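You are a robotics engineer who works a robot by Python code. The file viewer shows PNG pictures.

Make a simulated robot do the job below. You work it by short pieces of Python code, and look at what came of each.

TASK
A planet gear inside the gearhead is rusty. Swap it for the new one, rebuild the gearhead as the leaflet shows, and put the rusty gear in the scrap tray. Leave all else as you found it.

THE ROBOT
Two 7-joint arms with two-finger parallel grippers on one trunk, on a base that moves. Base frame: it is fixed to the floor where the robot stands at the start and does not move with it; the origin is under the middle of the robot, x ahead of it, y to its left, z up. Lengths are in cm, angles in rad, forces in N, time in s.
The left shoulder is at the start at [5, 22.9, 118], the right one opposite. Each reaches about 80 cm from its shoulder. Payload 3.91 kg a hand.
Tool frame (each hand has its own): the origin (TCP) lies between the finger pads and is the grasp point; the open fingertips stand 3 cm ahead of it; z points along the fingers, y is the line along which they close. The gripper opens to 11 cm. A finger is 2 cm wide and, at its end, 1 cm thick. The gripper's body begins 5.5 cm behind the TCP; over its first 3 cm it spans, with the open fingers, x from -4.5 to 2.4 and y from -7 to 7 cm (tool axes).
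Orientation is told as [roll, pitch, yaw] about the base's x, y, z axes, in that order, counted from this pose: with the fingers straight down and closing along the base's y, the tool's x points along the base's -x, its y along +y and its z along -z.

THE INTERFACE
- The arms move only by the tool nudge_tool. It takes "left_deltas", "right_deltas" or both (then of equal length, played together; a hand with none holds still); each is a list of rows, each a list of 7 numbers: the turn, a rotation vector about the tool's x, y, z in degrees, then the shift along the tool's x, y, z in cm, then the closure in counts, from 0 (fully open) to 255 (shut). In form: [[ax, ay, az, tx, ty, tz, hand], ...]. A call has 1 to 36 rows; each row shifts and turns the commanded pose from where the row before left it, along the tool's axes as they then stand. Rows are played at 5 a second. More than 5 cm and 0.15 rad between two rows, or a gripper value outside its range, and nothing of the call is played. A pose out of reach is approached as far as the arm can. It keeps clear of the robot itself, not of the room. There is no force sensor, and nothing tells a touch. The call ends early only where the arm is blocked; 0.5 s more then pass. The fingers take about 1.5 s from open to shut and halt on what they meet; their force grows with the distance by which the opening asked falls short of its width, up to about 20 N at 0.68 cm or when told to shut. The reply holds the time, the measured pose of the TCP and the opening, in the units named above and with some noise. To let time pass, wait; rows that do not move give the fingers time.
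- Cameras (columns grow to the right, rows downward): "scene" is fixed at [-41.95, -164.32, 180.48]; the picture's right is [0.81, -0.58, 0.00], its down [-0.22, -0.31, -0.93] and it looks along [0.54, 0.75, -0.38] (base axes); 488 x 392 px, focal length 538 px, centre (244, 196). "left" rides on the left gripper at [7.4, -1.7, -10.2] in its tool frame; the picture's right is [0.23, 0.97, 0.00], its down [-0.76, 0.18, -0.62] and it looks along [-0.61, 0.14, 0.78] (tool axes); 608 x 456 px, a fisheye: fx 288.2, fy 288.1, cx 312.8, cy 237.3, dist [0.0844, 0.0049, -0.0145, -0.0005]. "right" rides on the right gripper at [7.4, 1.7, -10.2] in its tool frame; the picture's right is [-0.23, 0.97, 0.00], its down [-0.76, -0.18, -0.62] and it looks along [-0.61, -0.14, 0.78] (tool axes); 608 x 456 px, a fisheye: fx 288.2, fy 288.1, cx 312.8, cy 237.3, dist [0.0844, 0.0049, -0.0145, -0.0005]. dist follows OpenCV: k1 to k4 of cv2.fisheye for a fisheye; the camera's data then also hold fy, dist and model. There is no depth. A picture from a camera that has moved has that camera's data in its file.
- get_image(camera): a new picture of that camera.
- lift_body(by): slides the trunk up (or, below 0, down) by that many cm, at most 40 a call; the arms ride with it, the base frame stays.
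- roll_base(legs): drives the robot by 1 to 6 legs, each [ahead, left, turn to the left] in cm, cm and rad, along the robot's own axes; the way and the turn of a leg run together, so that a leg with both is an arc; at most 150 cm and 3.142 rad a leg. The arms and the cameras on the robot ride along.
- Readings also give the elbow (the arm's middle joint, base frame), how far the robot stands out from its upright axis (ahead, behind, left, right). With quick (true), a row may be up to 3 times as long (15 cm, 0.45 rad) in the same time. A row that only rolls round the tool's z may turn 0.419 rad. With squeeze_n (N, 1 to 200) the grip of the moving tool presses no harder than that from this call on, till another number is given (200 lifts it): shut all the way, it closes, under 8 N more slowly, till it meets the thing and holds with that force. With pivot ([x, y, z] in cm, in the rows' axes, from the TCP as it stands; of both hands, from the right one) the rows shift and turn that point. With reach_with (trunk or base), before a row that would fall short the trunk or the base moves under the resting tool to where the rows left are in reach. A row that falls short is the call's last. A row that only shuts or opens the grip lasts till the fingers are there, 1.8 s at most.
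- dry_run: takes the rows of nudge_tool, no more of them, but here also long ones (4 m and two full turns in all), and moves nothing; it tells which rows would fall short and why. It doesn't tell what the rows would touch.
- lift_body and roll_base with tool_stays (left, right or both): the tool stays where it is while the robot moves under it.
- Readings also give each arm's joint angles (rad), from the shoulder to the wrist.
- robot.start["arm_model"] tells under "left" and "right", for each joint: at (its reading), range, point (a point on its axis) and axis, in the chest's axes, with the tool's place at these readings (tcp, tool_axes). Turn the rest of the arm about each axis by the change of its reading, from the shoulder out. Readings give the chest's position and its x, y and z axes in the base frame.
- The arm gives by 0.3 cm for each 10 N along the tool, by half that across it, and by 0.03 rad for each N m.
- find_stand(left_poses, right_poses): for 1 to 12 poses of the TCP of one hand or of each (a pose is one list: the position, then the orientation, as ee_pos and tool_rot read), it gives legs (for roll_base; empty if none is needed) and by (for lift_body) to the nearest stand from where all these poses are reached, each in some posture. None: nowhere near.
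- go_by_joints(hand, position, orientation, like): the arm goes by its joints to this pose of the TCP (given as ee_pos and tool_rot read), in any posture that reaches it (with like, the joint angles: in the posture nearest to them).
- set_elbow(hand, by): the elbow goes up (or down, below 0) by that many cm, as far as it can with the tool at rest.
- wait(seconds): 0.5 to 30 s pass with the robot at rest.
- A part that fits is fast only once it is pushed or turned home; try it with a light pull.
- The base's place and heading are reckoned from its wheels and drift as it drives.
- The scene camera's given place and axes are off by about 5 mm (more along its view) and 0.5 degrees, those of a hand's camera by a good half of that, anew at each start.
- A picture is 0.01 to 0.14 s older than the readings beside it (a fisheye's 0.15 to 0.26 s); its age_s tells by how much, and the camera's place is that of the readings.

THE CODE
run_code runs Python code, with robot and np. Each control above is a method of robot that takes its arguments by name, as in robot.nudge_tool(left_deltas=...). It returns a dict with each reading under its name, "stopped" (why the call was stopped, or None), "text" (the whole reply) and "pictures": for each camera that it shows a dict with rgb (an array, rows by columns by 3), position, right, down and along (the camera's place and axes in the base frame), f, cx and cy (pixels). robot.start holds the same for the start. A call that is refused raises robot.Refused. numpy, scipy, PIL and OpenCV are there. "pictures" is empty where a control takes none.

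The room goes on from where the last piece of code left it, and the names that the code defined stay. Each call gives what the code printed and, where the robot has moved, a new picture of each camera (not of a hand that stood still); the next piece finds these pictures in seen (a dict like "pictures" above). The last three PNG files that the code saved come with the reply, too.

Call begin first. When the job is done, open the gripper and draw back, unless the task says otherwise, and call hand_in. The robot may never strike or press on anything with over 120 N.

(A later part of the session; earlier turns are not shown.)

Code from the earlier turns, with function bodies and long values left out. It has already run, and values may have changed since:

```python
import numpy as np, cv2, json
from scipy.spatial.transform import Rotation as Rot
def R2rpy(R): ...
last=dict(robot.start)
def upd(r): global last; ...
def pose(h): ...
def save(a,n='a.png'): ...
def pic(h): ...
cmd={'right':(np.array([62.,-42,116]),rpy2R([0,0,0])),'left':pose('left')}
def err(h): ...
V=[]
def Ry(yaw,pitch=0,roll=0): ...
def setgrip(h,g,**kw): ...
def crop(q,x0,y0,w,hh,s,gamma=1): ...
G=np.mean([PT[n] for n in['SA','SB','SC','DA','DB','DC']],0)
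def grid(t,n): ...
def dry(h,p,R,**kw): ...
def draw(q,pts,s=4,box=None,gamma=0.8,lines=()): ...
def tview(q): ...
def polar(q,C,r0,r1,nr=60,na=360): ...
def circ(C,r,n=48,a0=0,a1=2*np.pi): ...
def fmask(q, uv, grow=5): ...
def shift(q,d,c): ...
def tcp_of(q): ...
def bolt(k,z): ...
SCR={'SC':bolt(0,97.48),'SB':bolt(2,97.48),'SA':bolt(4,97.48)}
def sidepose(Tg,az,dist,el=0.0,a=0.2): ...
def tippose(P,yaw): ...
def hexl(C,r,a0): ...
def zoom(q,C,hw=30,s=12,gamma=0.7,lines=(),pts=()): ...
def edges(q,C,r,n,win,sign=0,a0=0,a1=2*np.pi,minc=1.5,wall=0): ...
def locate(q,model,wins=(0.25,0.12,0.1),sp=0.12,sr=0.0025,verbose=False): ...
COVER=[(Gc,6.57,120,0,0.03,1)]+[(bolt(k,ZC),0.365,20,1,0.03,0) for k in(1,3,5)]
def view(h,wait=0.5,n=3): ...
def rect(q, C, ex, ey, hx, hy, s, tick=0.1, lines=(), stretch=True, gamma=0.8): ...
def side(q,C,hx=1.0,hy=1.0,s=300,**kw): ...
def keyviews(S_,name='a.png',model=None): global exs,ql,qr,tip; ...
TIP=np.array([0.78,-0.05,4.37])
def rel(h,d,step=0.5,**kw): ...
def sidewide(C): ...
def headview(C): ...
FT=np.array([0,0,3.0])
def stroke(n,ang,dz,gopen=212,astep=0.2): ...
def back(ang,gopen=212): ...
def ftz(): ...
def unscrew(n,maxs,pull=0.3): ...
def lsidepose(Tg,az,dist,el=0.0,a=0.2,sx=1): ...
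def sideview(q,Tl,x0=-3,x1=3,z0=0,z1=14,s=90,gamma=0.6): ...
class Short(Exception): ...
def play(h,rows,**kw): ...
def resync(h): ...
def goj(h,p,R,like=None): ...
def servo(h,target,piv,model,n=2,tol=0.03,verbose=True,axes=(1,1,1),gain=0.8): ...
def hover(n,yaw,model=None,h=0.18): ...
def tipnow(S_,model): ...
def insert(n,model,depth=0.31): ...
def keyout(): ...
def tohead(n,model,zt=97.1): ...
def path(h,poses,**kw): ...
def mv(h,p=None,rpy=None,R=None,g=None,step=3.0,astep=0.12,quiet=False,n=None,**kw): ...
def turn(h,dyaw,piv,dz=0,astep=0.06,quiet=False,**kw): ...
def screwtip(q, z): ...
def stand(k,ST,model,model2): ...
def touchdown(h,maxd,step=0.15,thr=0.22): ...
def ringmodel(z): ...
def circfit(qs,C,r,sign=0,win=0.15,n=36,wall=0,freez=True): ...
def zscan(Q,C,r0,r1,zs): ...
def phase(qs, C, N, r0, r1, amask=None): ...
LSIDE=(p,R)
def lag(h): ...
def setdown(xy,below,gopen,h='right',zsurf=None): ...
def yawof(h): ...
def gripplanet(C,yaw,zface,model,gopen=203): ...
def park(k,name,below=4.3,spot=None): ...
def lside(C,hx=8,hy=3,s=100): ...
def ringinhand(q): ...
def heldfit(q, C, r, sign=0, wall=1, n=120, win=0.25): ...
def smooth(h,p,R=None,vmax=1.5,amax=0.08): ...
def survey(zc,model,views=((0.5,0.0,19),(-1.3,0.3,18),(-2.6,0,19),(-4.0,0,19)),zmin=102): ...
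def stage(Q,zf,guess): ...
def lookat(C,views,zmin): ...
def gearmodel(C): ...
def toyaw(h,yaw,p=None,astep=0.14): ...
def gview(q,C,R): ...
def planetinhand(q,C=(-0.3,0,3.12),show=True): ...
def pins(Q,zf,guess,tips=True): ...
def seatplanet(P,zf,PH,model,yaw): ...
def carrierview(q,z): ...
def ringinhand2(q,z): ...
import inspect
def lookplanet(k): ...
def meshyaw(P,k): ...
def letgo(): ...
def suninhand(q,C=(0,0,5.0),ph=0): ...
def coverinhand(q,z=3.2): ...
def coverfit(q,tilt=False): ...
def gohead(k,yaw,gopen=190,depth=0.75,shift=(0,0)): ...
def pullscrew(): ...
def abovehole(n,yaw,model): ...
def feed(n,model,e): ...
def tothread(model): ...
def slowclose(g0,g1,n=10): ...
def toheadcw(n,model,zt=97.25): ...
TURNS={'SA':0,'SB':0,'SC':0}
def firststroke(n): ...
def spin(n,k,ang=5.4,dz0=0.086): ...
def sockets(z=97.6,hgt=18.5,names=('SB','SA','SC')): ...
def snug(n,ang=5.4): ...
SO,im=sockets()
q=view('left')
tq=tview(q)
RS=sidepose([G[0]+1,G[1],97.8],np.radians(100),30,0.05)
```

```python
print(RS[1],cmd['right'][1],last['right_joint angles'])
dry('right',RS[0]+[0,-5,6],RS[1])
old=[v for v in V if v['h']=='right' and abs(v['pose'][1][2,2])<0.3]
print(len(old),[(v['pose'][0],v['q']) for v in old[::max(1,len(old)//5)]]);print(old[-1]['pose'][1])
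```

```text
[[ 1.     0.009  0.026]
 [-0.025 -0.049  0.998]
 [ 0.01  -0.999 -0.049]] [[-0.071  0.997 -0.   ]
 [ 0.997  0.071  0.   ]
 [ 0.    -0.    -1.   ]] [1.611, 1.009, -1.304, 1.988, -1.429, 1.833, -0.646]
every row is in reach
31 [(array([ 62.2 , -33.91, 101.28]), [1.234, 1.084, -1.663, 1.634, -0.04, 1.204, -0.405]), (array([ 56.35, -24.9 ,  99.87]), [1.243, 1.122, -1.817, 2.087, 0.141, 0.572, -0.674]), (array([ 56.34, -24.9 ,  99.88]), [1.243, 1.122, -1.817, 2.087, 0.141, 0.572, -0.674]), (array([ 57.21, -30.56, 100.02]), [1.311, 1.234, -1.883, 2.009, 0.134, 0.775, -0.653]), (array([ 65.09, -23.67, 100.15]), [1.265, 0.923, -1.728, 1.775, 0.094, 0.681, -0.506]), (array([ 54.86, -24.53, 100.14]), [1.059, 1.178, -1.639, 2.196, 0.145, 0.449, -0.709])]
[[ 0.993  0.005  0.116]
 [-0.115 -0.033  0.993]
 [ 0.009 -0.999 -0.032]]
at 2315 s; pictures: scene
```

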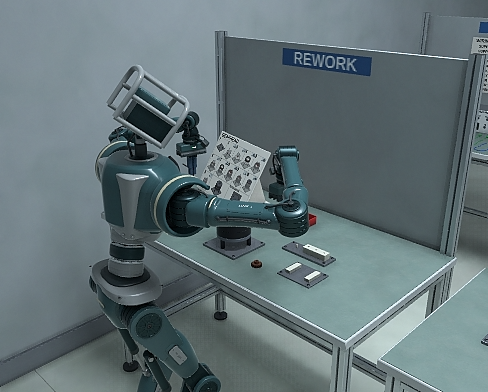

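```python
mv('right',RS[0]+[0,-5,6],R=RS[1],step=2,astep=0.1,quiet=True);mv('right',RS[0],step=1.5)
SANG={'SB':16.0,'SA':3.7,'SC':53.7}
for n in SCR: SCR[n]=np.array([*SO[n][1][:2],97.58])
print(SCR)
mv('left',[62,2,110],step=2.5,quiet=True)
q,e=hover('SC',np.radians(SANG['SC']),COVER)
keyviews(SCR['SC'])
```

```text
right [61.34, -30.17, 100.55] [-1.516, 0.01, 3.116] w 0.0 err [ 0.066  0.206 -0.094] [-0.006  0.    -0.   ]
{'SC': array([ 68.11 , -10.971,  97.58 ]), 'SB': array([58.679, -7.363, 97.58 ]), 'SA': array([ 60.273, -17.356,  97.58 ])}
servo err [ 0.195 -0.016 -0.171]
servo err [ 0.065 -0.036  0.051]
servo err [ 0.023 -0.008  0.032]
servo err [0.031 0.007 0.04 ]
servo err [0.028 0.004 0.03 ]
servo err [-0.053  0.057  0.032]
servo err [-0.033 -0.078  0.013]
locate [ 0.061  0.025 -0.062] [-0.203 -1.27   1.979] [80, 20, 19, 20] med 0.24
tip-screw by left [-0.033 -0.078  0.192] tool [ 0.083 -0.019 -0.192] err [ 0.182 -0.111  0.062] [-0.002  0.006  0.006] w 0.45
side ex [ 1.     0.017 -0.   ]
at 2333 s; pictures: scene, right, left, a.png
```

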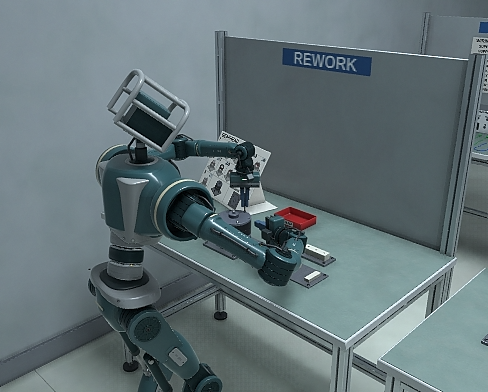

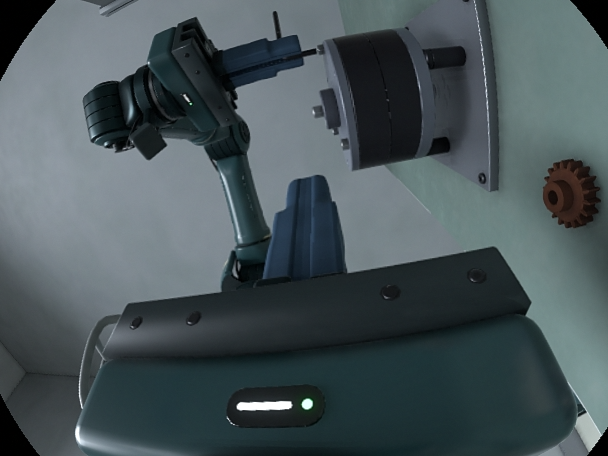

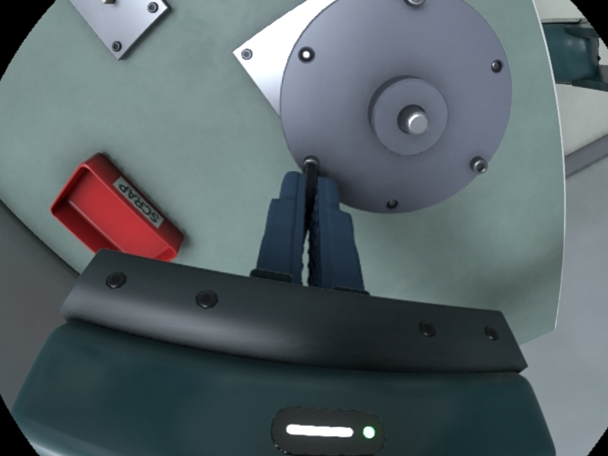

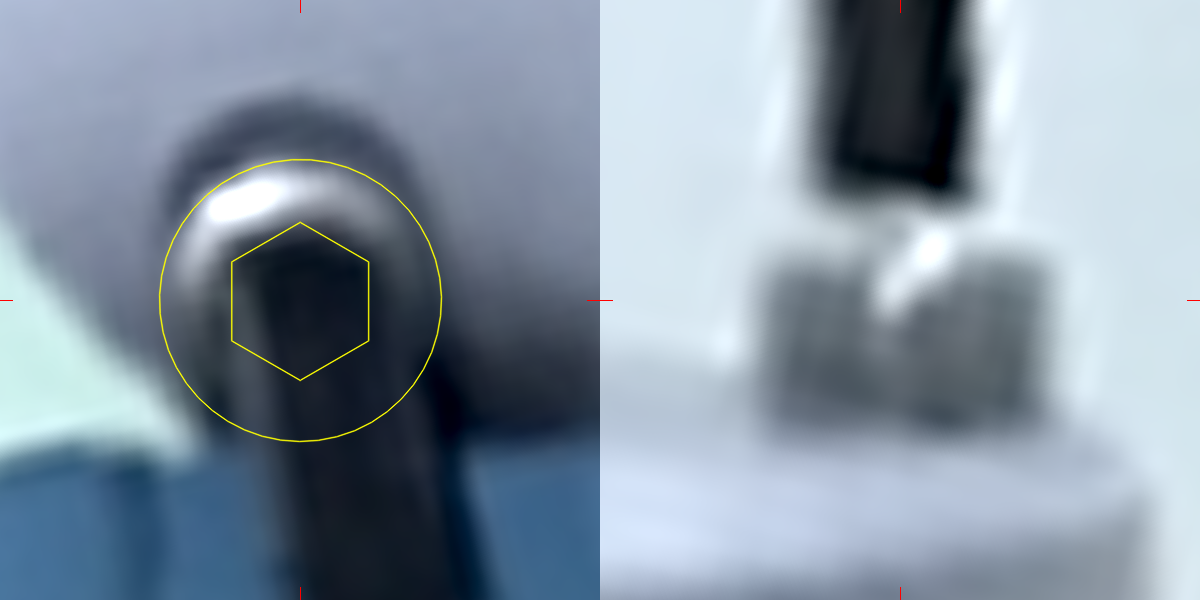

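```python
def yawlag(h='left'):
    out=[]
    for i in range(3):
        upd(robot.wait(seconds=0.5));R=pose(h)[1];out.append(Rot.from_matrix(R@cmd[h][1].T).as_rotvec()[2])
    return float(np.mean(out))
def tighten(n,steps,da=0.07,lim=0.02):
    L=[];tl=[]
    for i in range(steps):
        turn('left',-da,TIP,astep=0.035,quiet=True);KT[n]+=da;l=yawlag();w=last['left_gripper_width']
        print('turned %.0f deg  lag %.1f mrad  w %.2f'%(np.degrees(KT[n]),l*1e3,w),err('left')[0])
        tl.append(crop(pic('left'),285,140,55,80,4,0.6))
        if l>lim or w>0.6: break
    save(grid(tl,min(len(tl),8)) if len(tl)<=8 else grid(tl[-8:],8),'b.png');return l
KT={'SA':0,'SB':0,'SC':0}
ok=insert('SC',COVER);print(ok,yawlag())
keyviews(SCR['SC'])
if ok: tighten('SC',6)
```

```text
part way [ 0.006 -0.011 -0.078]
in [ 0.001 -0.01  -0.084] err [ 0.096 -0.019  0.262] w 0.45
False 0.0047838139208764875
locate [ 0.101 -0.015  0.03 ] [-0.201 -0.809  1.174] [76, 19, 18, 19] med 0.21
tip-screw by left [ 0.002 -0.01  -0.087] tool [ 0.007 -0.007  0.087] err [ 0.096 -0.019  0.262] [-0.001  0.001  0.005] w 0.45
side ex [ 1.     0.017 -0.   ]
at 2338 s; pictures: scene, a.png
```

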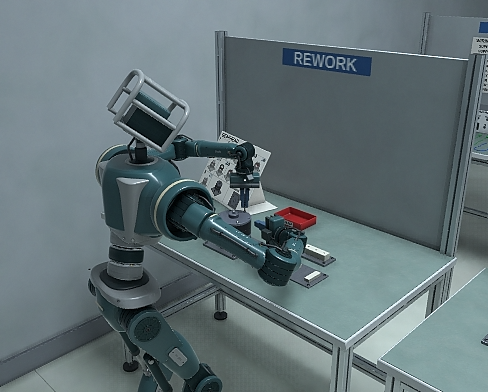

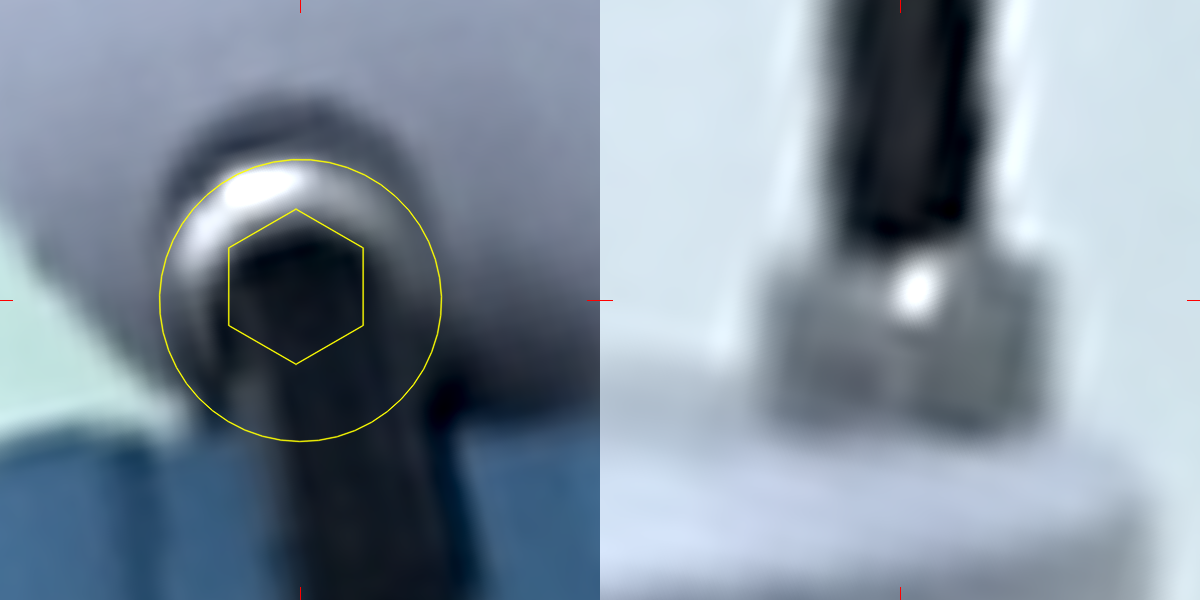

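```python
rel('left',[0,0,0.3],step=0.1,quiet=True)
rel('left',[0,-0.07,0],quiet=True)
e,q=tipnow(SCR['SC'],COVER);print(e)
rel('left',[0,0,-0.22],step=0.06,quiet=True)
e,q=tipnow(SCR['SC'],COVER);print(e,err('left')[0])
if e[2]>-0.17:
    for da in(0.05,-0.1,0.05):
        turn('left',da,TIP,astep=0.025,quiet=True);e,q=tipnow(SCR['SC'],COVER);print(da,e,err('left')[0],err('left')[1])
        if e[2]<-0.17: break
keyviews(SCR['SC'])
```

```text
[ 0.006 -0.063 -0.021]
[ 0.003 -0.015 -0.079] [0.129 0.033 0.232]
0.05 [-0.    -0.    -0.084] [0.142 0.01  0.242] [-0.     0.005 -0.   ]
-0.1 [ 0.011 -0.023 -0.266] [0.267 0.006 0.002] [0.005 0.006 0.001]
locate [ 0.079 -0.008 -0.081] [-0.121 -0.715  1.25 ] [75, 18, 18, 20] med 0.19
tip-screw by left [ 0.013 -0.021 -0.275] tool [ 0.008 -0.024  0.275] err [ 0.267  0.006 -0.008] [0.005 0.006 0.001] w 0.45
side ex [ 1.     0.016 -0.   ]
at 2345 s; pictures: scene, left, a.png
```

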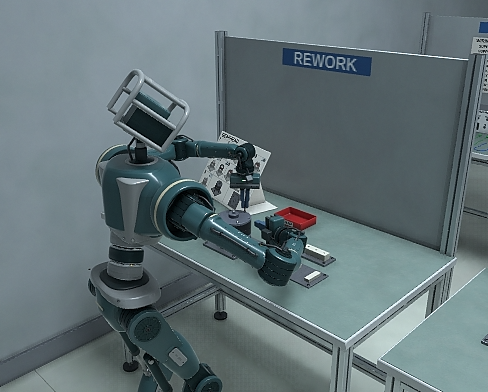

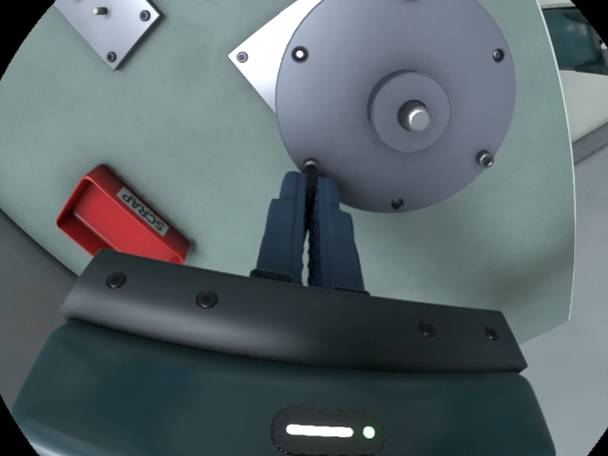

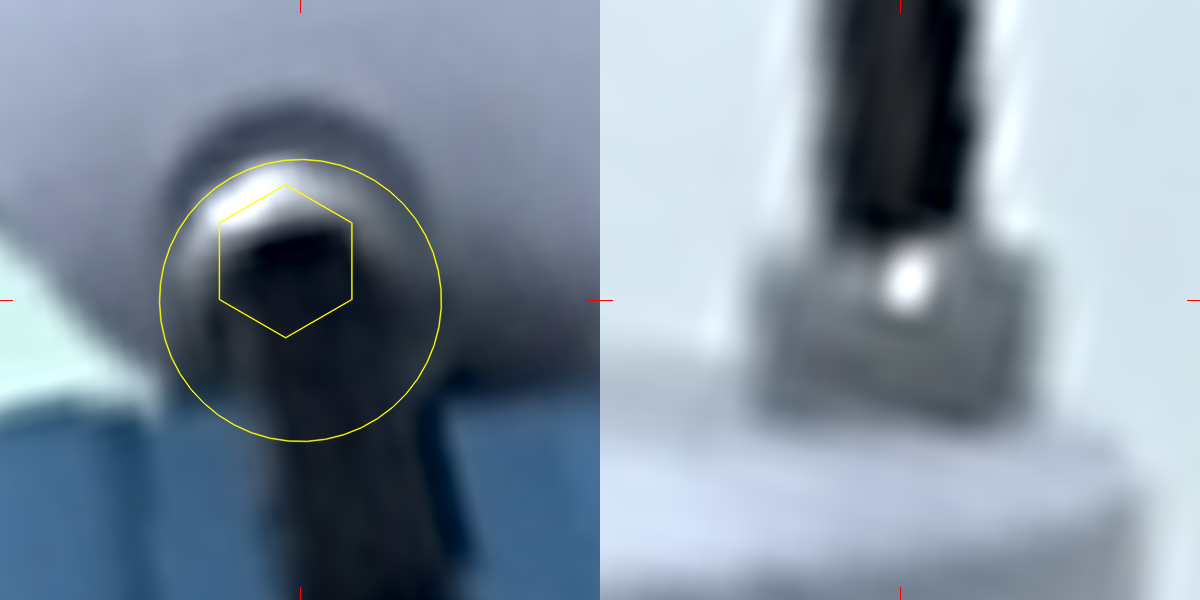

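```python
rel('left',[0,0,-0.07],quiet=True);print(tipnow(SCR['SC'],COVER)[0],yawlag(),np.degrees(yawof('left')))
tighten('SC',8)
```

```text
[ 0.012 -0.025 -0.275] 0.0008746945906286537 50.8285323909247
turned 4 deg  lag 0.9 mrad  w 0.45 [ 0.258 -0.002  0.052]
turned 8 deg  lag -0.2 mrad  w 0.45 [0.192 0.113 0.042]
turned 12 deg  lag 3.8 mrad  w 0.45 [0.199 0.13  0.032]
turned 16 deg  lag 7.8 mrad  w 0.45 [ 0.128  0.05  -0.018]
turned 20 deg  lag 7.5 mrad  w 0.45 [ 0.13   0.041 -0.018]
turned 24 deg  lag 8.1 mrad  w 0.45 [ 0.235 -0.006 -0.018]
turned 28 deg  lag 2.8 mrad  w 0.45 [ 0.233  0.009 -0.028]
turned 32 deg  lag 3.8 mrad  w 0.45 [ 0.105 -0.074  0.002]
at 2365 s; pictures: scene, left, b.png
```

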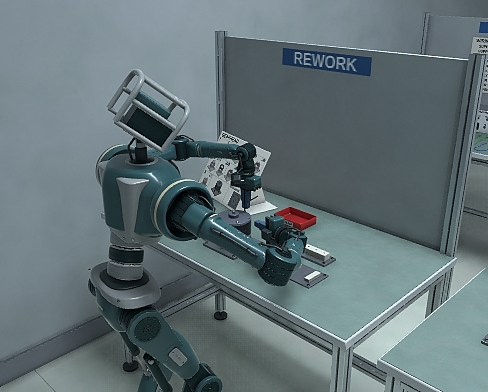

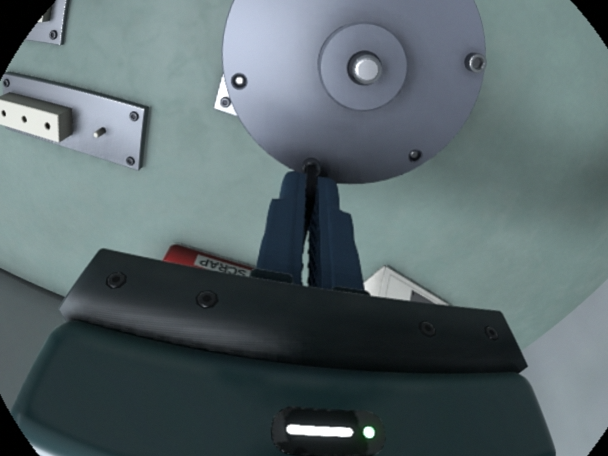

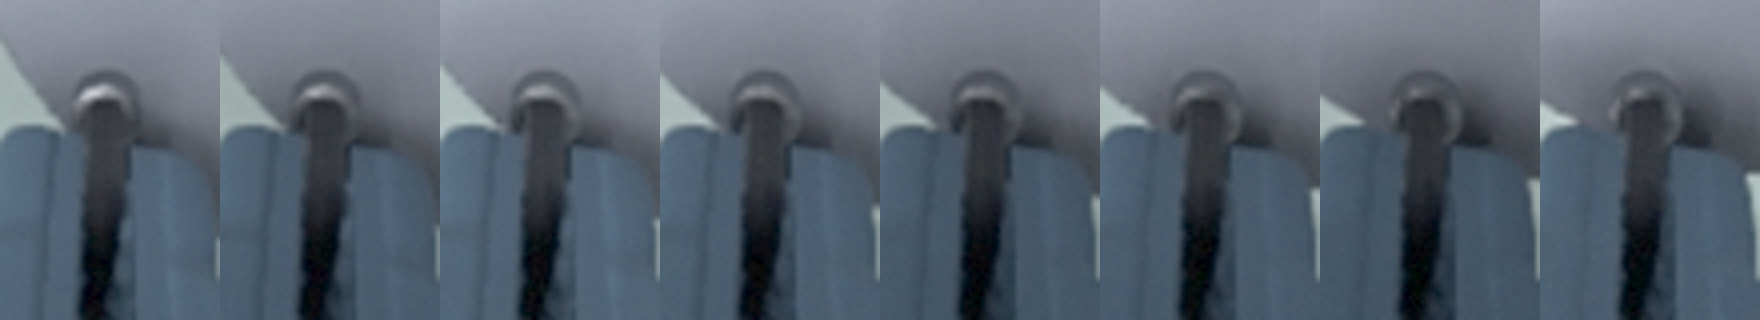

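```python
tighten('SC',12);print(last['left_joint angles'])
```

```text
turned 36 deg  lag 6.8 mrad  w 0.45 [ 0.099 -0.067  0.002]
turned 40 deg  lag 6.4 mrad  w 0.45 [ 0.197 -0.088 -0.078]
turned 44 deg  lag 0.1 mrad  w 0.46 [ 0.199 -0.079 -0.078]
turned 48 deg  lag 4.4 mrad  w 0.46 [0.134 0.181 0.032]
turned 52 deg  lag 0.7 mrad  w 0.46 [0.132 0.171 0.032]
turned 56 deg  lag 0.4 mrad  w 0.46 [ 0.144 -0.109  0.052]
turned 60 deg  lag 4.7 mrad  w 0.46 [ 0.089 -0.15   0.122]
turned 64 deg  lag -0.3 mrad  w 0.46 [ 0.088 -0.14   0.122]
turned 68 deg  lag 0.0 mrad  w 0.46 [0.11  0.088 0.042]
turned 72 deg  lag 1.0 mrad  w 0.46 [ 0.166 -0.105  0.142]
turned 76 deg  lag 6.0 mrad  w 0.46 [ 0.144 -0.118  0.082]
turned 80 deg  lag 2.3 mrad  w 0.46 [ 0.146 -0.113  0.082]
[1.552, 0.389, -1.466, 1.588, -1.585, 1.674, -2.452]
at 2391 s; pictures: scene, left, b.png
```

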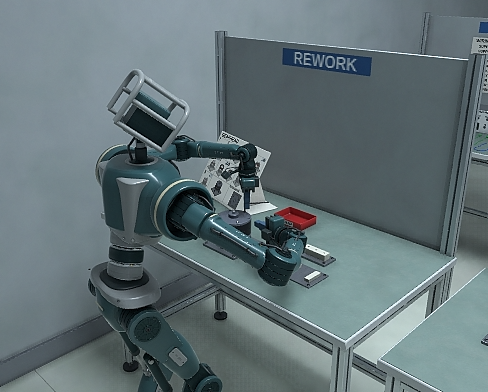

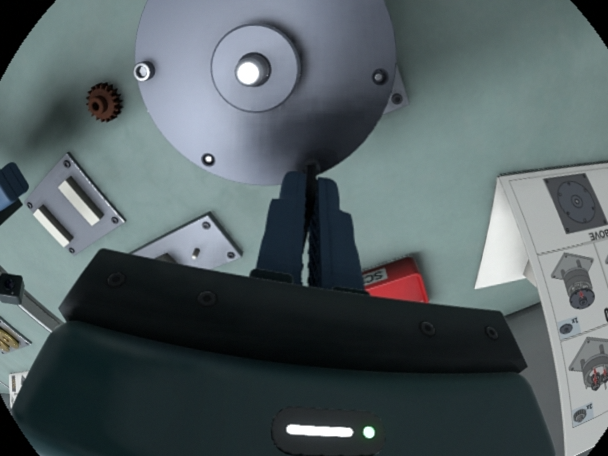

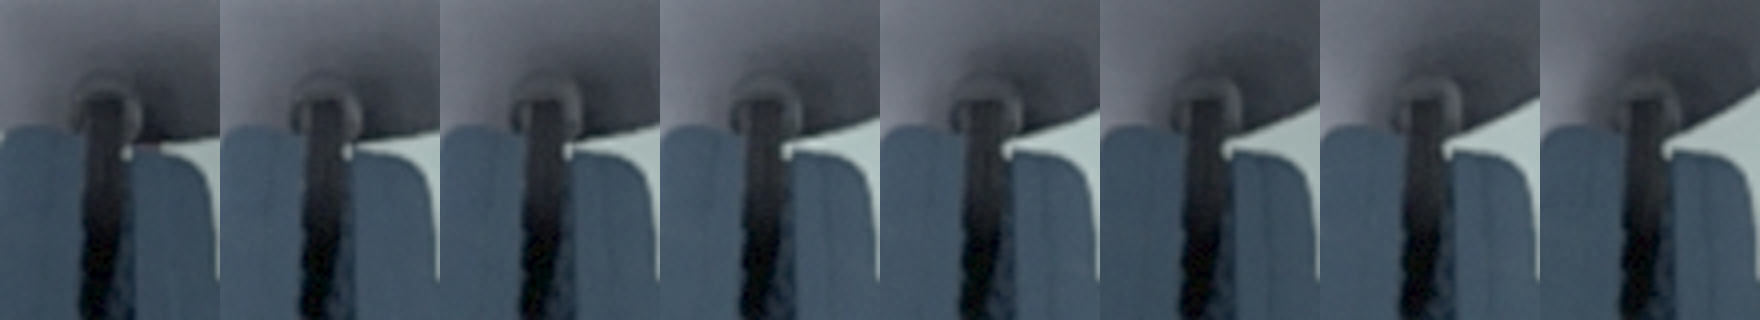

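```python
print(robot.start['arm_model']['left'].keys() if isinstance(robot.start['arm_model']['left'],dict) else robot.start['arm_model']['left'])
tighten('SC',6);print(last['left_joint angles'])
keyviews(SCR['SC'])
```

```text
dict_keys(['at', 'range', 'point', 'axis', 'slides', 'tcp', 'tool_axes'])
turned 84 deg  lag 0.6 mrad  w 0.46 [0.182 0.01  0.202]
turned 88 deg  lag 7.3 mrad  w 0.46 [0.2   0.011 0.202]
turned 92 deg  lag 2.3 mrad  w 0.46 [0.061 0.021 0.072]
turned 96 deg  lag 3.9 mrad  w 0.46 [0.064 0.028 0.072]
turned 100 deg  lag 1.9 mrad  w 0.46 [0.06  0.012 0.092]
turned 104 deg  lag 7.9 mrad  w 0.46 [0.049 0.014 0.092]
[1.55, 0.391, -1.464, 1.599, -1.585, 1.669, -2.859]
locate [ 0.148 -0.098 -0.043] [-0.437 -1.426 -0.261] [73, 20, 20, 20] med 0.39
tip-screw by left [-0.016 -0.024 -0.291] tool [-0.009 -0.027  0.291] err [0.049 0.014 0.092] [-0.001  0.002  0.006] w 0.46
side ex [ 1.     0.016 -0.   ]
at 2405 s; pictures: scene, left, b.png, a.png
```

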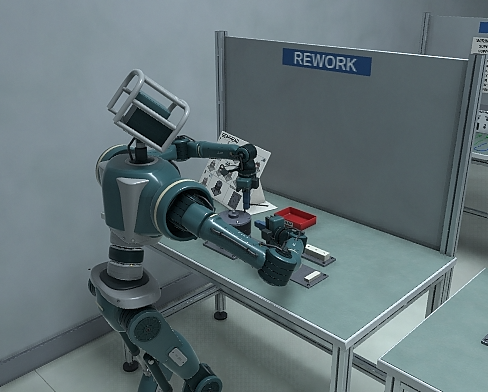

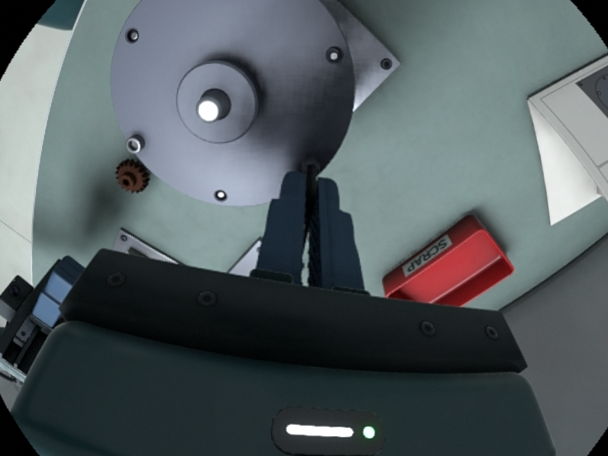

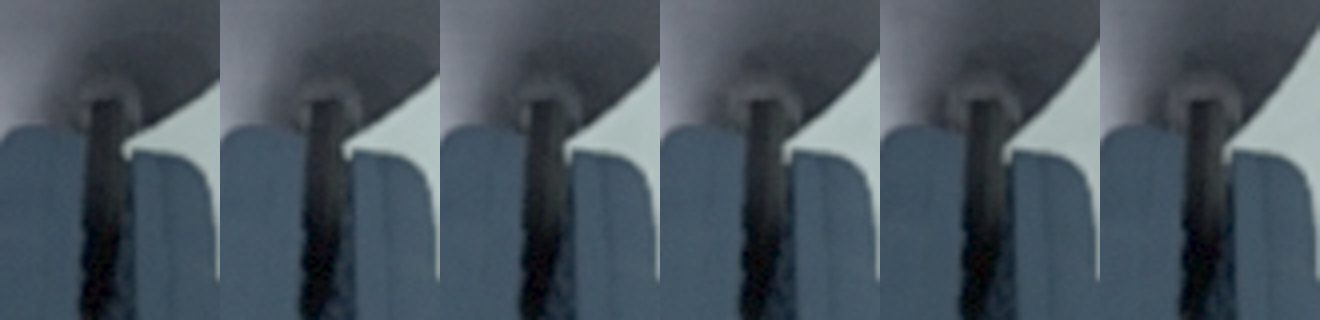

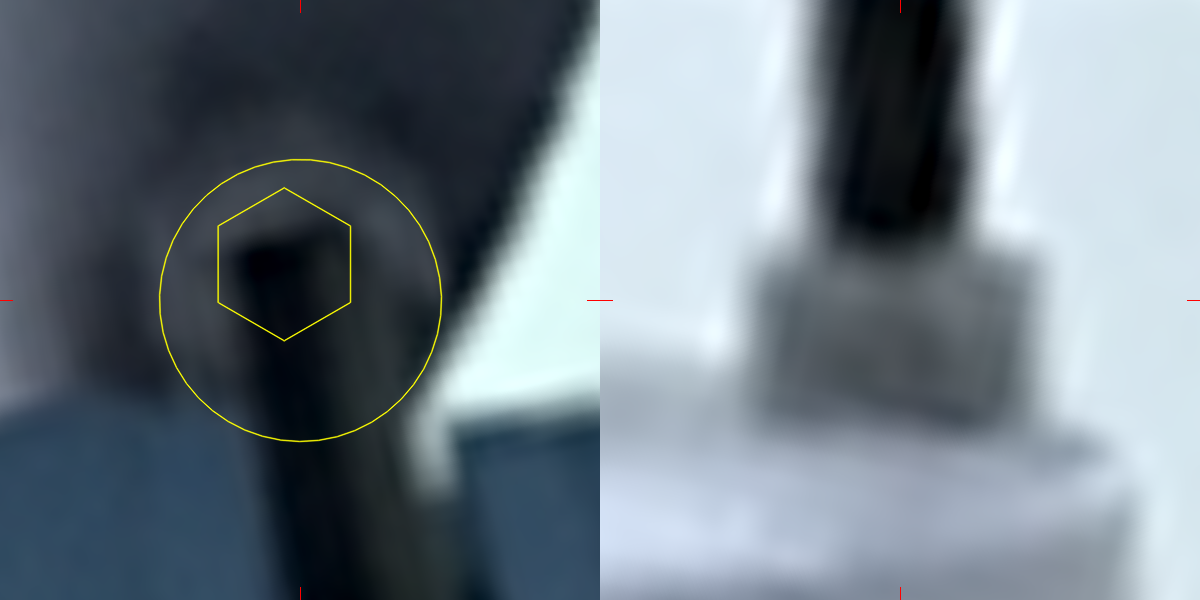

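```python
def keyup():
    turn('left',0.06,TIP,quiet=True);rel('left',[0,0,0.6],step=0.2,quiet=True)
def insert2(n,model=None):
    model=model or COVER
    servo('left',SCR[n]+[0,0,0.2],TIP,model,n=3,tol=0.035)
    e,q=tipnow(SCR[n],model)
    rel('left',[-0.5*e[0],-0.5*e[1],-e[2]-0.27],step=0.07,quiet=True)
    e,q=tipnow(SCR[n],model);print('pushed',e,err('left')[0])
    for da in(-0.05,-0.05,0.15,0.05,-0.1):
        if e[2]<-0.17: break
        turn('left',da,TIP,astep=0.025,quiet=True);e,q=tipnow(SCR[n],model);print(da,e,err('left')[0])
    if e[2]<-0.17:
        rel('left',[0,0,-0.1],step=0.05,quiet=True);e,q=tipnow(SCR[n],model);print('in',e,'yaw %.1f'%np.degrees(yawof('left')),err('left')[0])
    return e[2]<-0.2
keyup();turn('left',np.pi,TIP,astep=0.15)
ok=insert2('SC')
if ok: tighten('SC',12,da=0.1)
```

```text
yaw 2.269 err [ 0.269 -0.016  0.032] [-2.817  0.22   3.921] w 0.45 q7 0.36
servo err [-0.038 -0.037  0.1  ]
servo err [-0.044 -0.037 -0.006]
servo err [-0.038 -0.032 -0.006]
servo err [0.044 0.059 0.011]
pushed [ 0.02   0.008 -0.123] [ 0.206 -0.153  0.102]
-0.05 [ 0.032  0.001 -0.098] [ 0.215 -0.158  0.112]
-0.05 [ 0.028  0.    -0.126] [ 0.183 -0.172  0.112]
0.15 [ 0.038  0.02  -0.311] [ 0.241 -0.101 -0.078]
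in [ 0.035  0.017 -0.32 ] yaw 132.9 [ 0.251 -0.111  0.032]
turned 110 deg  lag 2.8 mrad  w 0.46 [ 0.191 -0.043  0.092]
turned 116 deg  lag 2.5 mrad  w 0.46 [0.166 0.031 0.122]
turned 121 deg  lag 0.5 mrad  w 0.46 [ 0.206 -0.099  0.132]
turned 127 deg  lag -1.1 mrad  w 0.46 [ 0.223 -0.071  0.112]
turned 133 deg  lag 5.9 mrad  w 0.44 [ 0.187 -0.096  0.062]
turned 139 deg  lag 2.9 mrad  w 0.45 [ 0.119 -0.073  0.082]
turned 144 deg  lag 1.9 mrad  w 0.45 [ 0.059 -0.072  0.072]
turned 150 deg  lag 5.2 mrad  w 0.45 [ 0.189 -0.113 -0.028]
turned 156 deg  lag 3.9 mrad  w 0.45 [ 0.06  -0.026  0.082]
turned 162 deg  lag 7.9 mrad  w 0.45 [0.151 0.008 0.032]
turned 167 deg  lag 0.6 mrad  w 0.45 [ 0.024 -0.159  0.042]
turned 173 deg  lag -1.1 mrad  w 0.45 [ 0.13  -0.029  0.052]
at 2451 s; pictures: scene, left, b.png
```

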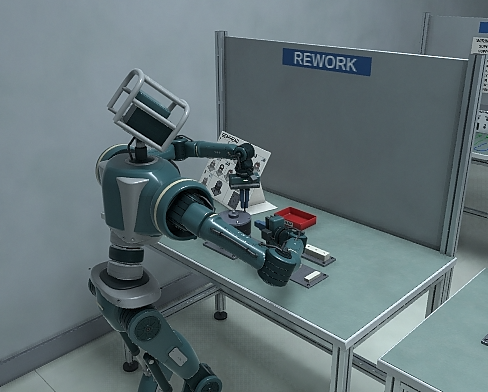

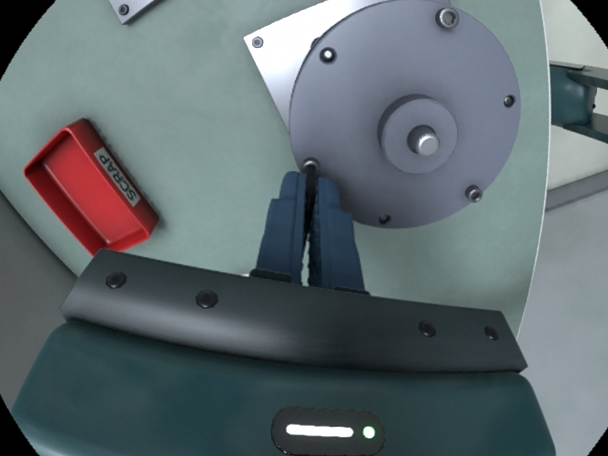

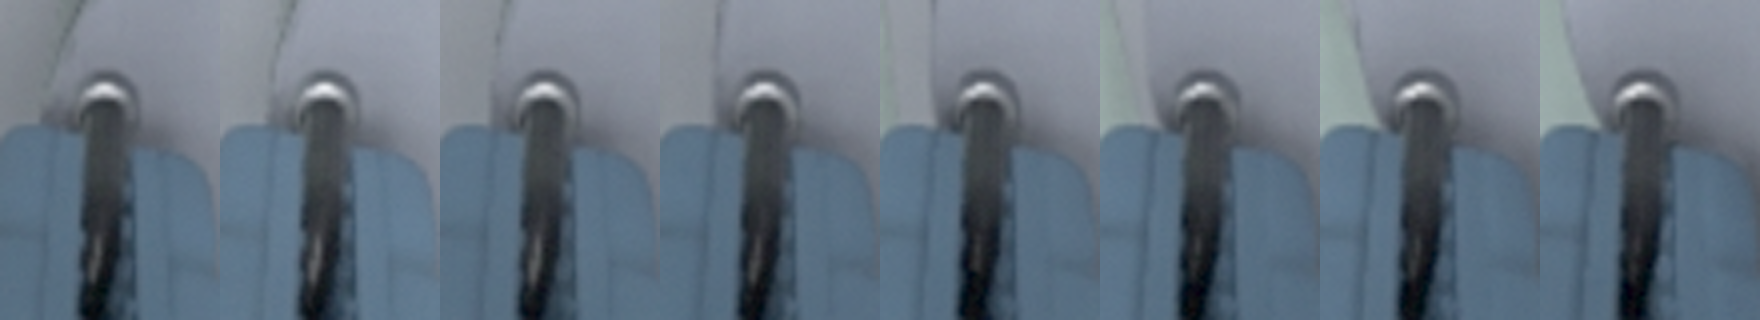

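```python
print(tipnow(SCR['SC'],COVER)[0])
l=tighten('SC',19,da=0.1,lim=0.018);print(last['left_joint angles']);print(tipnow(SCR['SC'],COVER)[0])
keyviews(SCR['SC'])
```

```text
[ 0.018  0.011 -0.351]
turned 179 deg  lag -0.1 mrad  w 0.51 [0.08  0.018 0.092]
turned 184 deg  lag 4.3 mrad  w 0.46 [0.163 0.042 0.062]
turned 190 deg  lag 1.9 mrad  w 0.50 [ 0.151 -0.037 -0.018]
turned 196 deg  lag 4.9 mrad  w 0.65 [ 0.124  0.03  -0.018]
[1.541, 0.422, -1.459, 1.613, -1.588, 1.672, -1.227]
[ 0.012  0.035 -0.326]
locate [ 0.064 -0.048 -0.004] [-0.139 -0.741 -0.194] [74, 18, 20, 20] med 0.28
tip-screw by left [ 0.011  0.037 -0.321] tool [-0.033  0.021  0.321] err [ 0.124  0.03  -0.018] [-0.002  0.005  0.004] w 0.65
side ex [ 1.     0.016 -0.   ]
at 2462 s; pictures: scene, left, b.png, a.png
```

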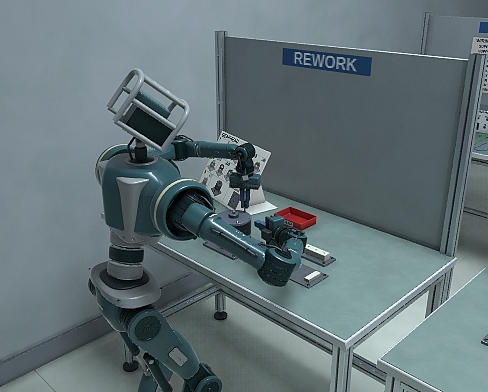

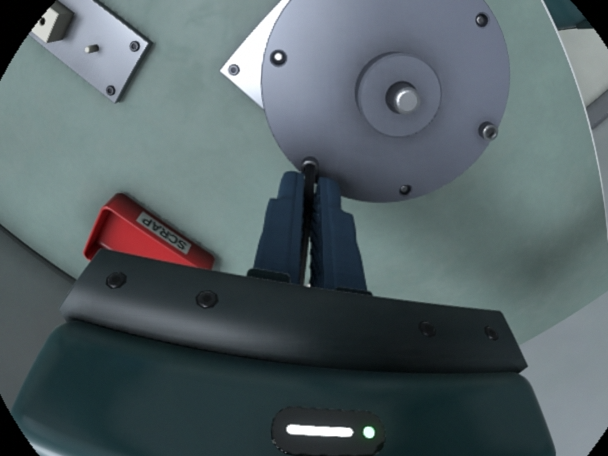

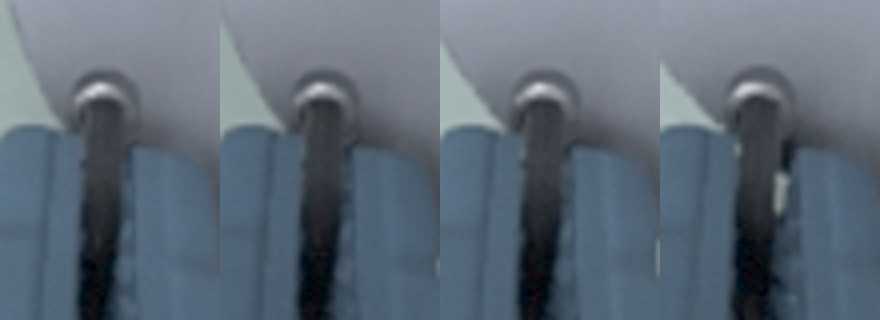

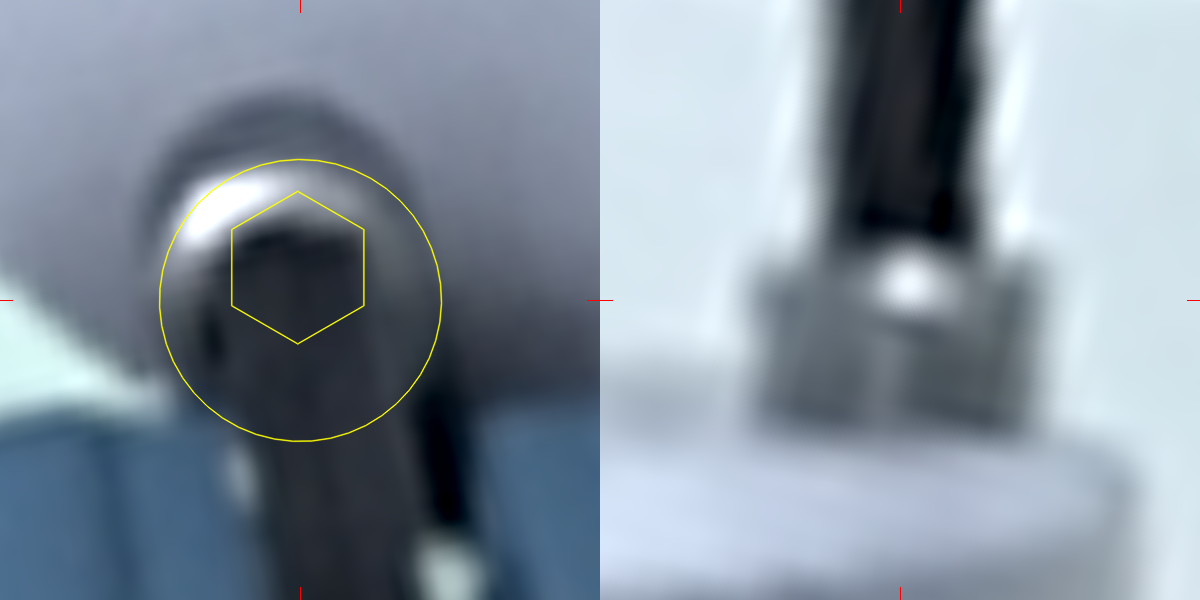

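```python
for i in range(3):
    turn('left',0.06,TIP,astep=0.03,quiet=True);upd(robot.wait(seconds=0.5));print(np.degrees(yawof('left')),last['left_gripper_width'],yawlag())
rel('left',[0,0,0.6],step=0.2,quiet=True);print(err('left'));rel('left',[0,0,3],step=1,quiet=True)
q=view('left');save(draw(tview(q),[TIP],8,(270,130,90,90),0.6,lines=[circ(TIP,0.28)]))
print([(i,round(v['w'],2),round(float(np.degrees(R2rpy(v['pose'][1])[2]))),round(float(v['pose'][0][2]),1)) for i,v in enumerate(V) if v['h']=='left' and v['w']<2 and v['pose'][1][2,2]<-0.9 and v['pose'][0][2]<101.8 and i<400])
```

```text
44.638532390868306 0.54 -8.938688888100584e-05
48.07853239093506 0.49 -0.0071286513338348415
51.518532390913165 0.48 -0.006494387318341974
(array([ 0.212, -0.105,  0.012]), array([ 0.005,  0.003, -0.001]))
[(57, 0.45, 13, 101.6), (65, 0.45, 41, 101.7), (125, 0.45, 13, 101.8), (126, 0.45, 13, 101.7), (140, 0.45, 73, 101.8), (142, 0.45, 73, 101.6)]
at 2473 s; pictures: scene, left, a.png
```

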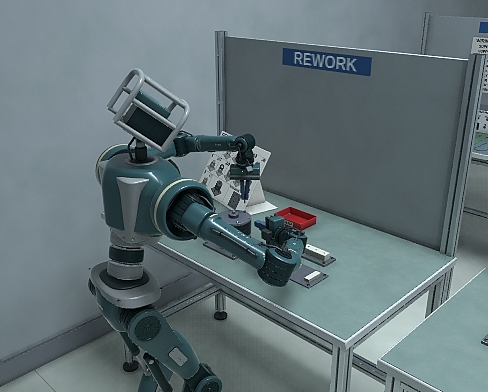

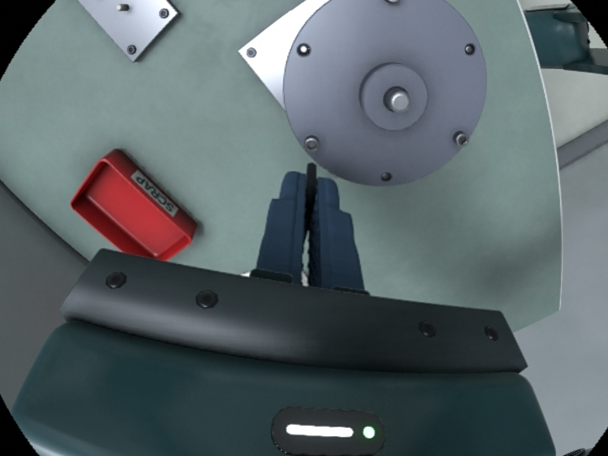

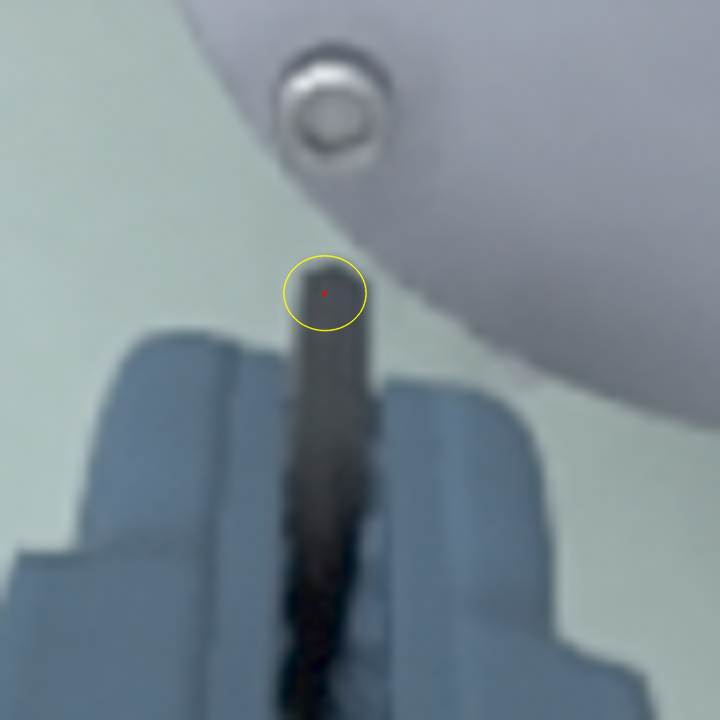

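```python
TIP=np.array([0.78,-0.03,4.37])
def tighten2(n,maxdeg,da=0.1,wlim=0.58):
    tl=[];log=[]
    while np.degrees(KT[n])<maxdeg and last['left_joint angles'][6]>-2.8:
        turn('left',-da,TIP,dz=-0.1*da/2/np.pi,astep=0.05,quiet=True);KT[n]+=da;upd(robot.wait(seconds=0.5));w=last['left_gripper_width']
        l=Rot.from_matrix(pose('left')[1]@cmd['left'][1].T).as_rotvec()[2];log.append('%.0f:%.0f/%.2f'%(np.degrees(KT[n]),l*1e3,w))
        if w>wlim or l>0.02: break
    print(' '.join(log));print('yaw %.1f'%np.degrees(yawof('left')),'tip',tipnow(SCR[n],COVER)[0],'q7',last['left_joint angles'][6]);return w
def tokey(n,yaw):
    p,R=tippose(SCR[n]+[0,0,6],yaw);mv('left',[*cmd['left'][0][:2],p[2]],quiet=True);toyaw('left',yaw,p)
    mv('left',tippose(SCR[n]+[0,0,0.7],yaw)[0],step=1.5,quiet=True)
    servo('left',SCR[n]+[0,0,0.7],TIP,COVER,n=1,tol=0.04);rel('left',[0,0,-0.5],step=0.2,quiet=True)
    return insert2(n)
ok=tokey('SB',np.radians(16+180-1.5))
if ok: w=tighten2('SB',300)
```

```text
servo err [ 0.212 -0.088  0.006]
servo err [0.046 0.068 0.012]
servo err [-0.013 -0.034  0.07 ]
servo err [ 0.05   0.055 -0.04 ]
servo err [-0.013 -0.041 -0.041]
servo err [-0.01  -0.029 -0.035]
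pushed [ 0.025  0.051 -0.028] [ 0.18  -0.014  0.261]
-0.05 [ 0.009  0.066 -0.167] [ 0.05  -0.152  0.121]
-0.05 [ 0.003  0.059 -0.169] [ 0.027 -0.142  0.111]
0.15 [ 0.014  0.047 -0.152] [ 0.152 -0.057  0.081]
0.05 [ 0.014  0.073 -0.162] [ 0.169 -0.069  0.081]
-0.1 [ 0.023  0.057 -0.17 ] [ 0.154 -0.065  0.071]
in [ 0.021  0.052 -0.271] yaw -165.5 [ 0.144 -0.015  0.051]
6:4/0.48 11:6/0.48 17:3/0.48 23:1/0.48 29:4/0.48 34:3/0.48 40:4/0.48 46:-1/0.49 52:5/0.49 57:1/0.49 63:6/0.49 69:1/0.49 74:4/0.49 80:4/0.49 86:0/0.49 92:6/0.49 97:6/0.49 103:2/0.49 109:-0/0.49 115:4/0.48 120:3/0.48 126:2/0.48 132:3/0.48 138:7/0.48 143:7/0.48 149:-0/0.48 155:3/0.49 160:8/0.49 166:8/0.49 172:9/0.49 178:9/0.50 183:13/0.69
yaw 11.1 tip [-0.036  0.112 -0.245] q7 -1.513
at 2535 s; pictures: scene, left
```

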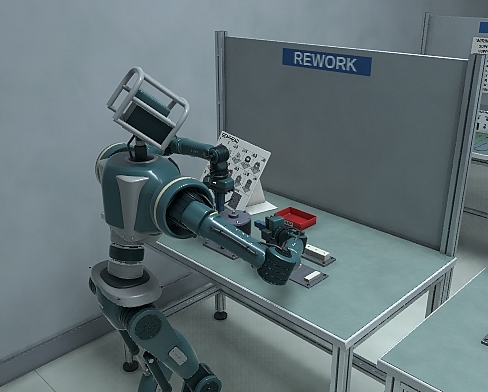

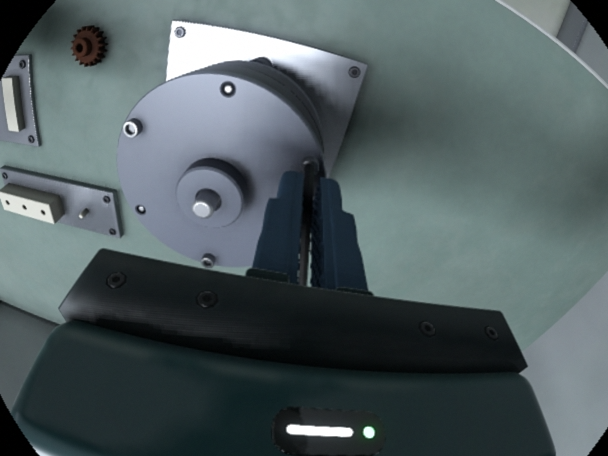

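```python
def keyoff(back=0.17):
    turn('left',back,TIP,astep=0.03,quiet=True);upd(robot.wait(seconds=0.5));print('yaw %.1f'%np.degrees(yawof('left')),last['left_gripper_width'])
    rel('left',[0,0,0.6],step=0.2,quiet=True);rel('left',[0,0,3],step=1,quiet=True)
    q=view('left');save(draw(tview(q),[TIP],8,(270,130,90,90),0.6,lines=[circ(TIP,0.28)]),'k.png')
keyoff()
# keep the right hand well clear while the left works on the near-right screw
rel('right',[0,-4,0],step=1.5,quiet=True)
ok=tokey('SA',np.radians(3.7+180-1.5))
if ok: w=tighten2('SA',300)
```

```text
yaw 20.9 0.44
servo err [ 0.226 -0.214  0.144]
servo err [ 0.158 -0.176  0.178]
servo err [ 0.093 -0.131  0.63 ]
servo err [-0.118 -0.088  0.253]
servo err [-0.119  0.038  0.008]
servo err [-0.104  0.035  0.017]
pushed [-0.02   0.04  -0.278] [ 0.01  -0.285  0.811]
in [-0.03   0.02  -0.374] yaw -177.8 [-0.13  -0.265  0.911]
6:3/0.47 11:-4/0.48 17:3/0.47 23:2/0.48 29:3/0.47 34:1/0.47 40:5/0.47 46:1/0.47 52:7/0.47 57:1/0.47 63:3/0.47 69:3/0.47 74:1/0.47 80:4/0.47 86:7/0.47 92:6/0.47 97:8/0.48 103:4/0.48 109:12/0.45 115:18/0.60
yaw 67.6 tip [ 0.103  0.285 -0.753] q7 -0.445
at 2582 s; pictures: scene, right, left, k.png
```

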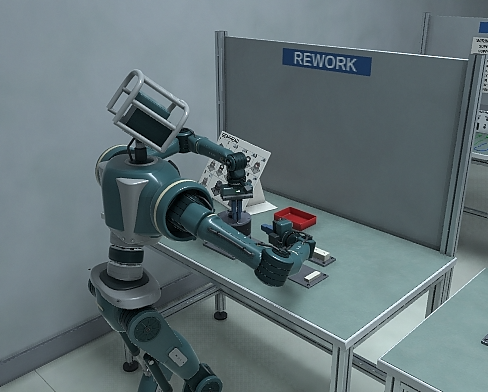

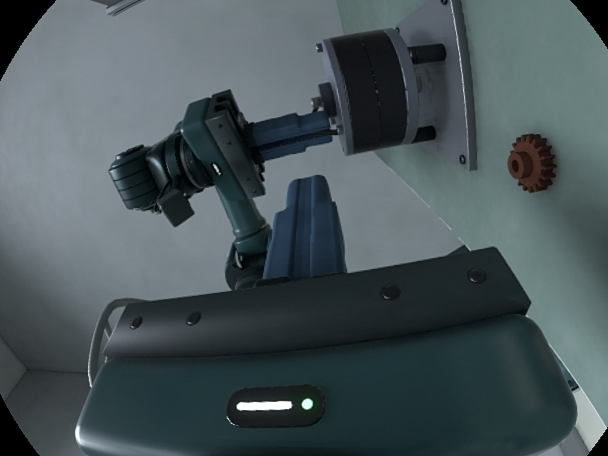

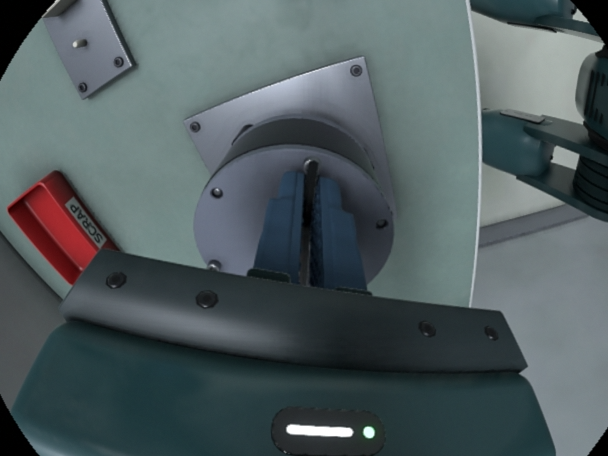

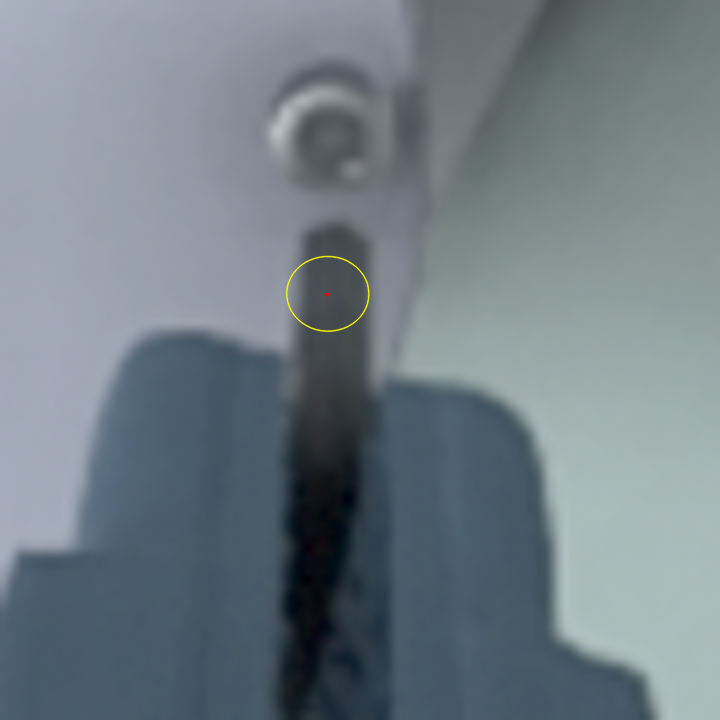

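```python
print(err('left'),last['left_gripper_width'],cmd['left'][0])
qr=view('right');ql=view('left',0)
a=side(qr,SCR['SA']+[0,0,1.8],5.5,3.2,110,stretch=False,gamma=0.6)[0]
save(a);save(draw(tview(ql),[TIP],6,(260,130,110,170),0.6,lines=[circ(TIP,0.28)]),'b.png')
```

```text
(array([ 0.036, -0.072,  0.561]), array([-0.003,  0.003,  0.016])) 0.6 [ 60.554 -16.308 100.739]
at 2583 s; pictures: scene, a.png, b.png
```

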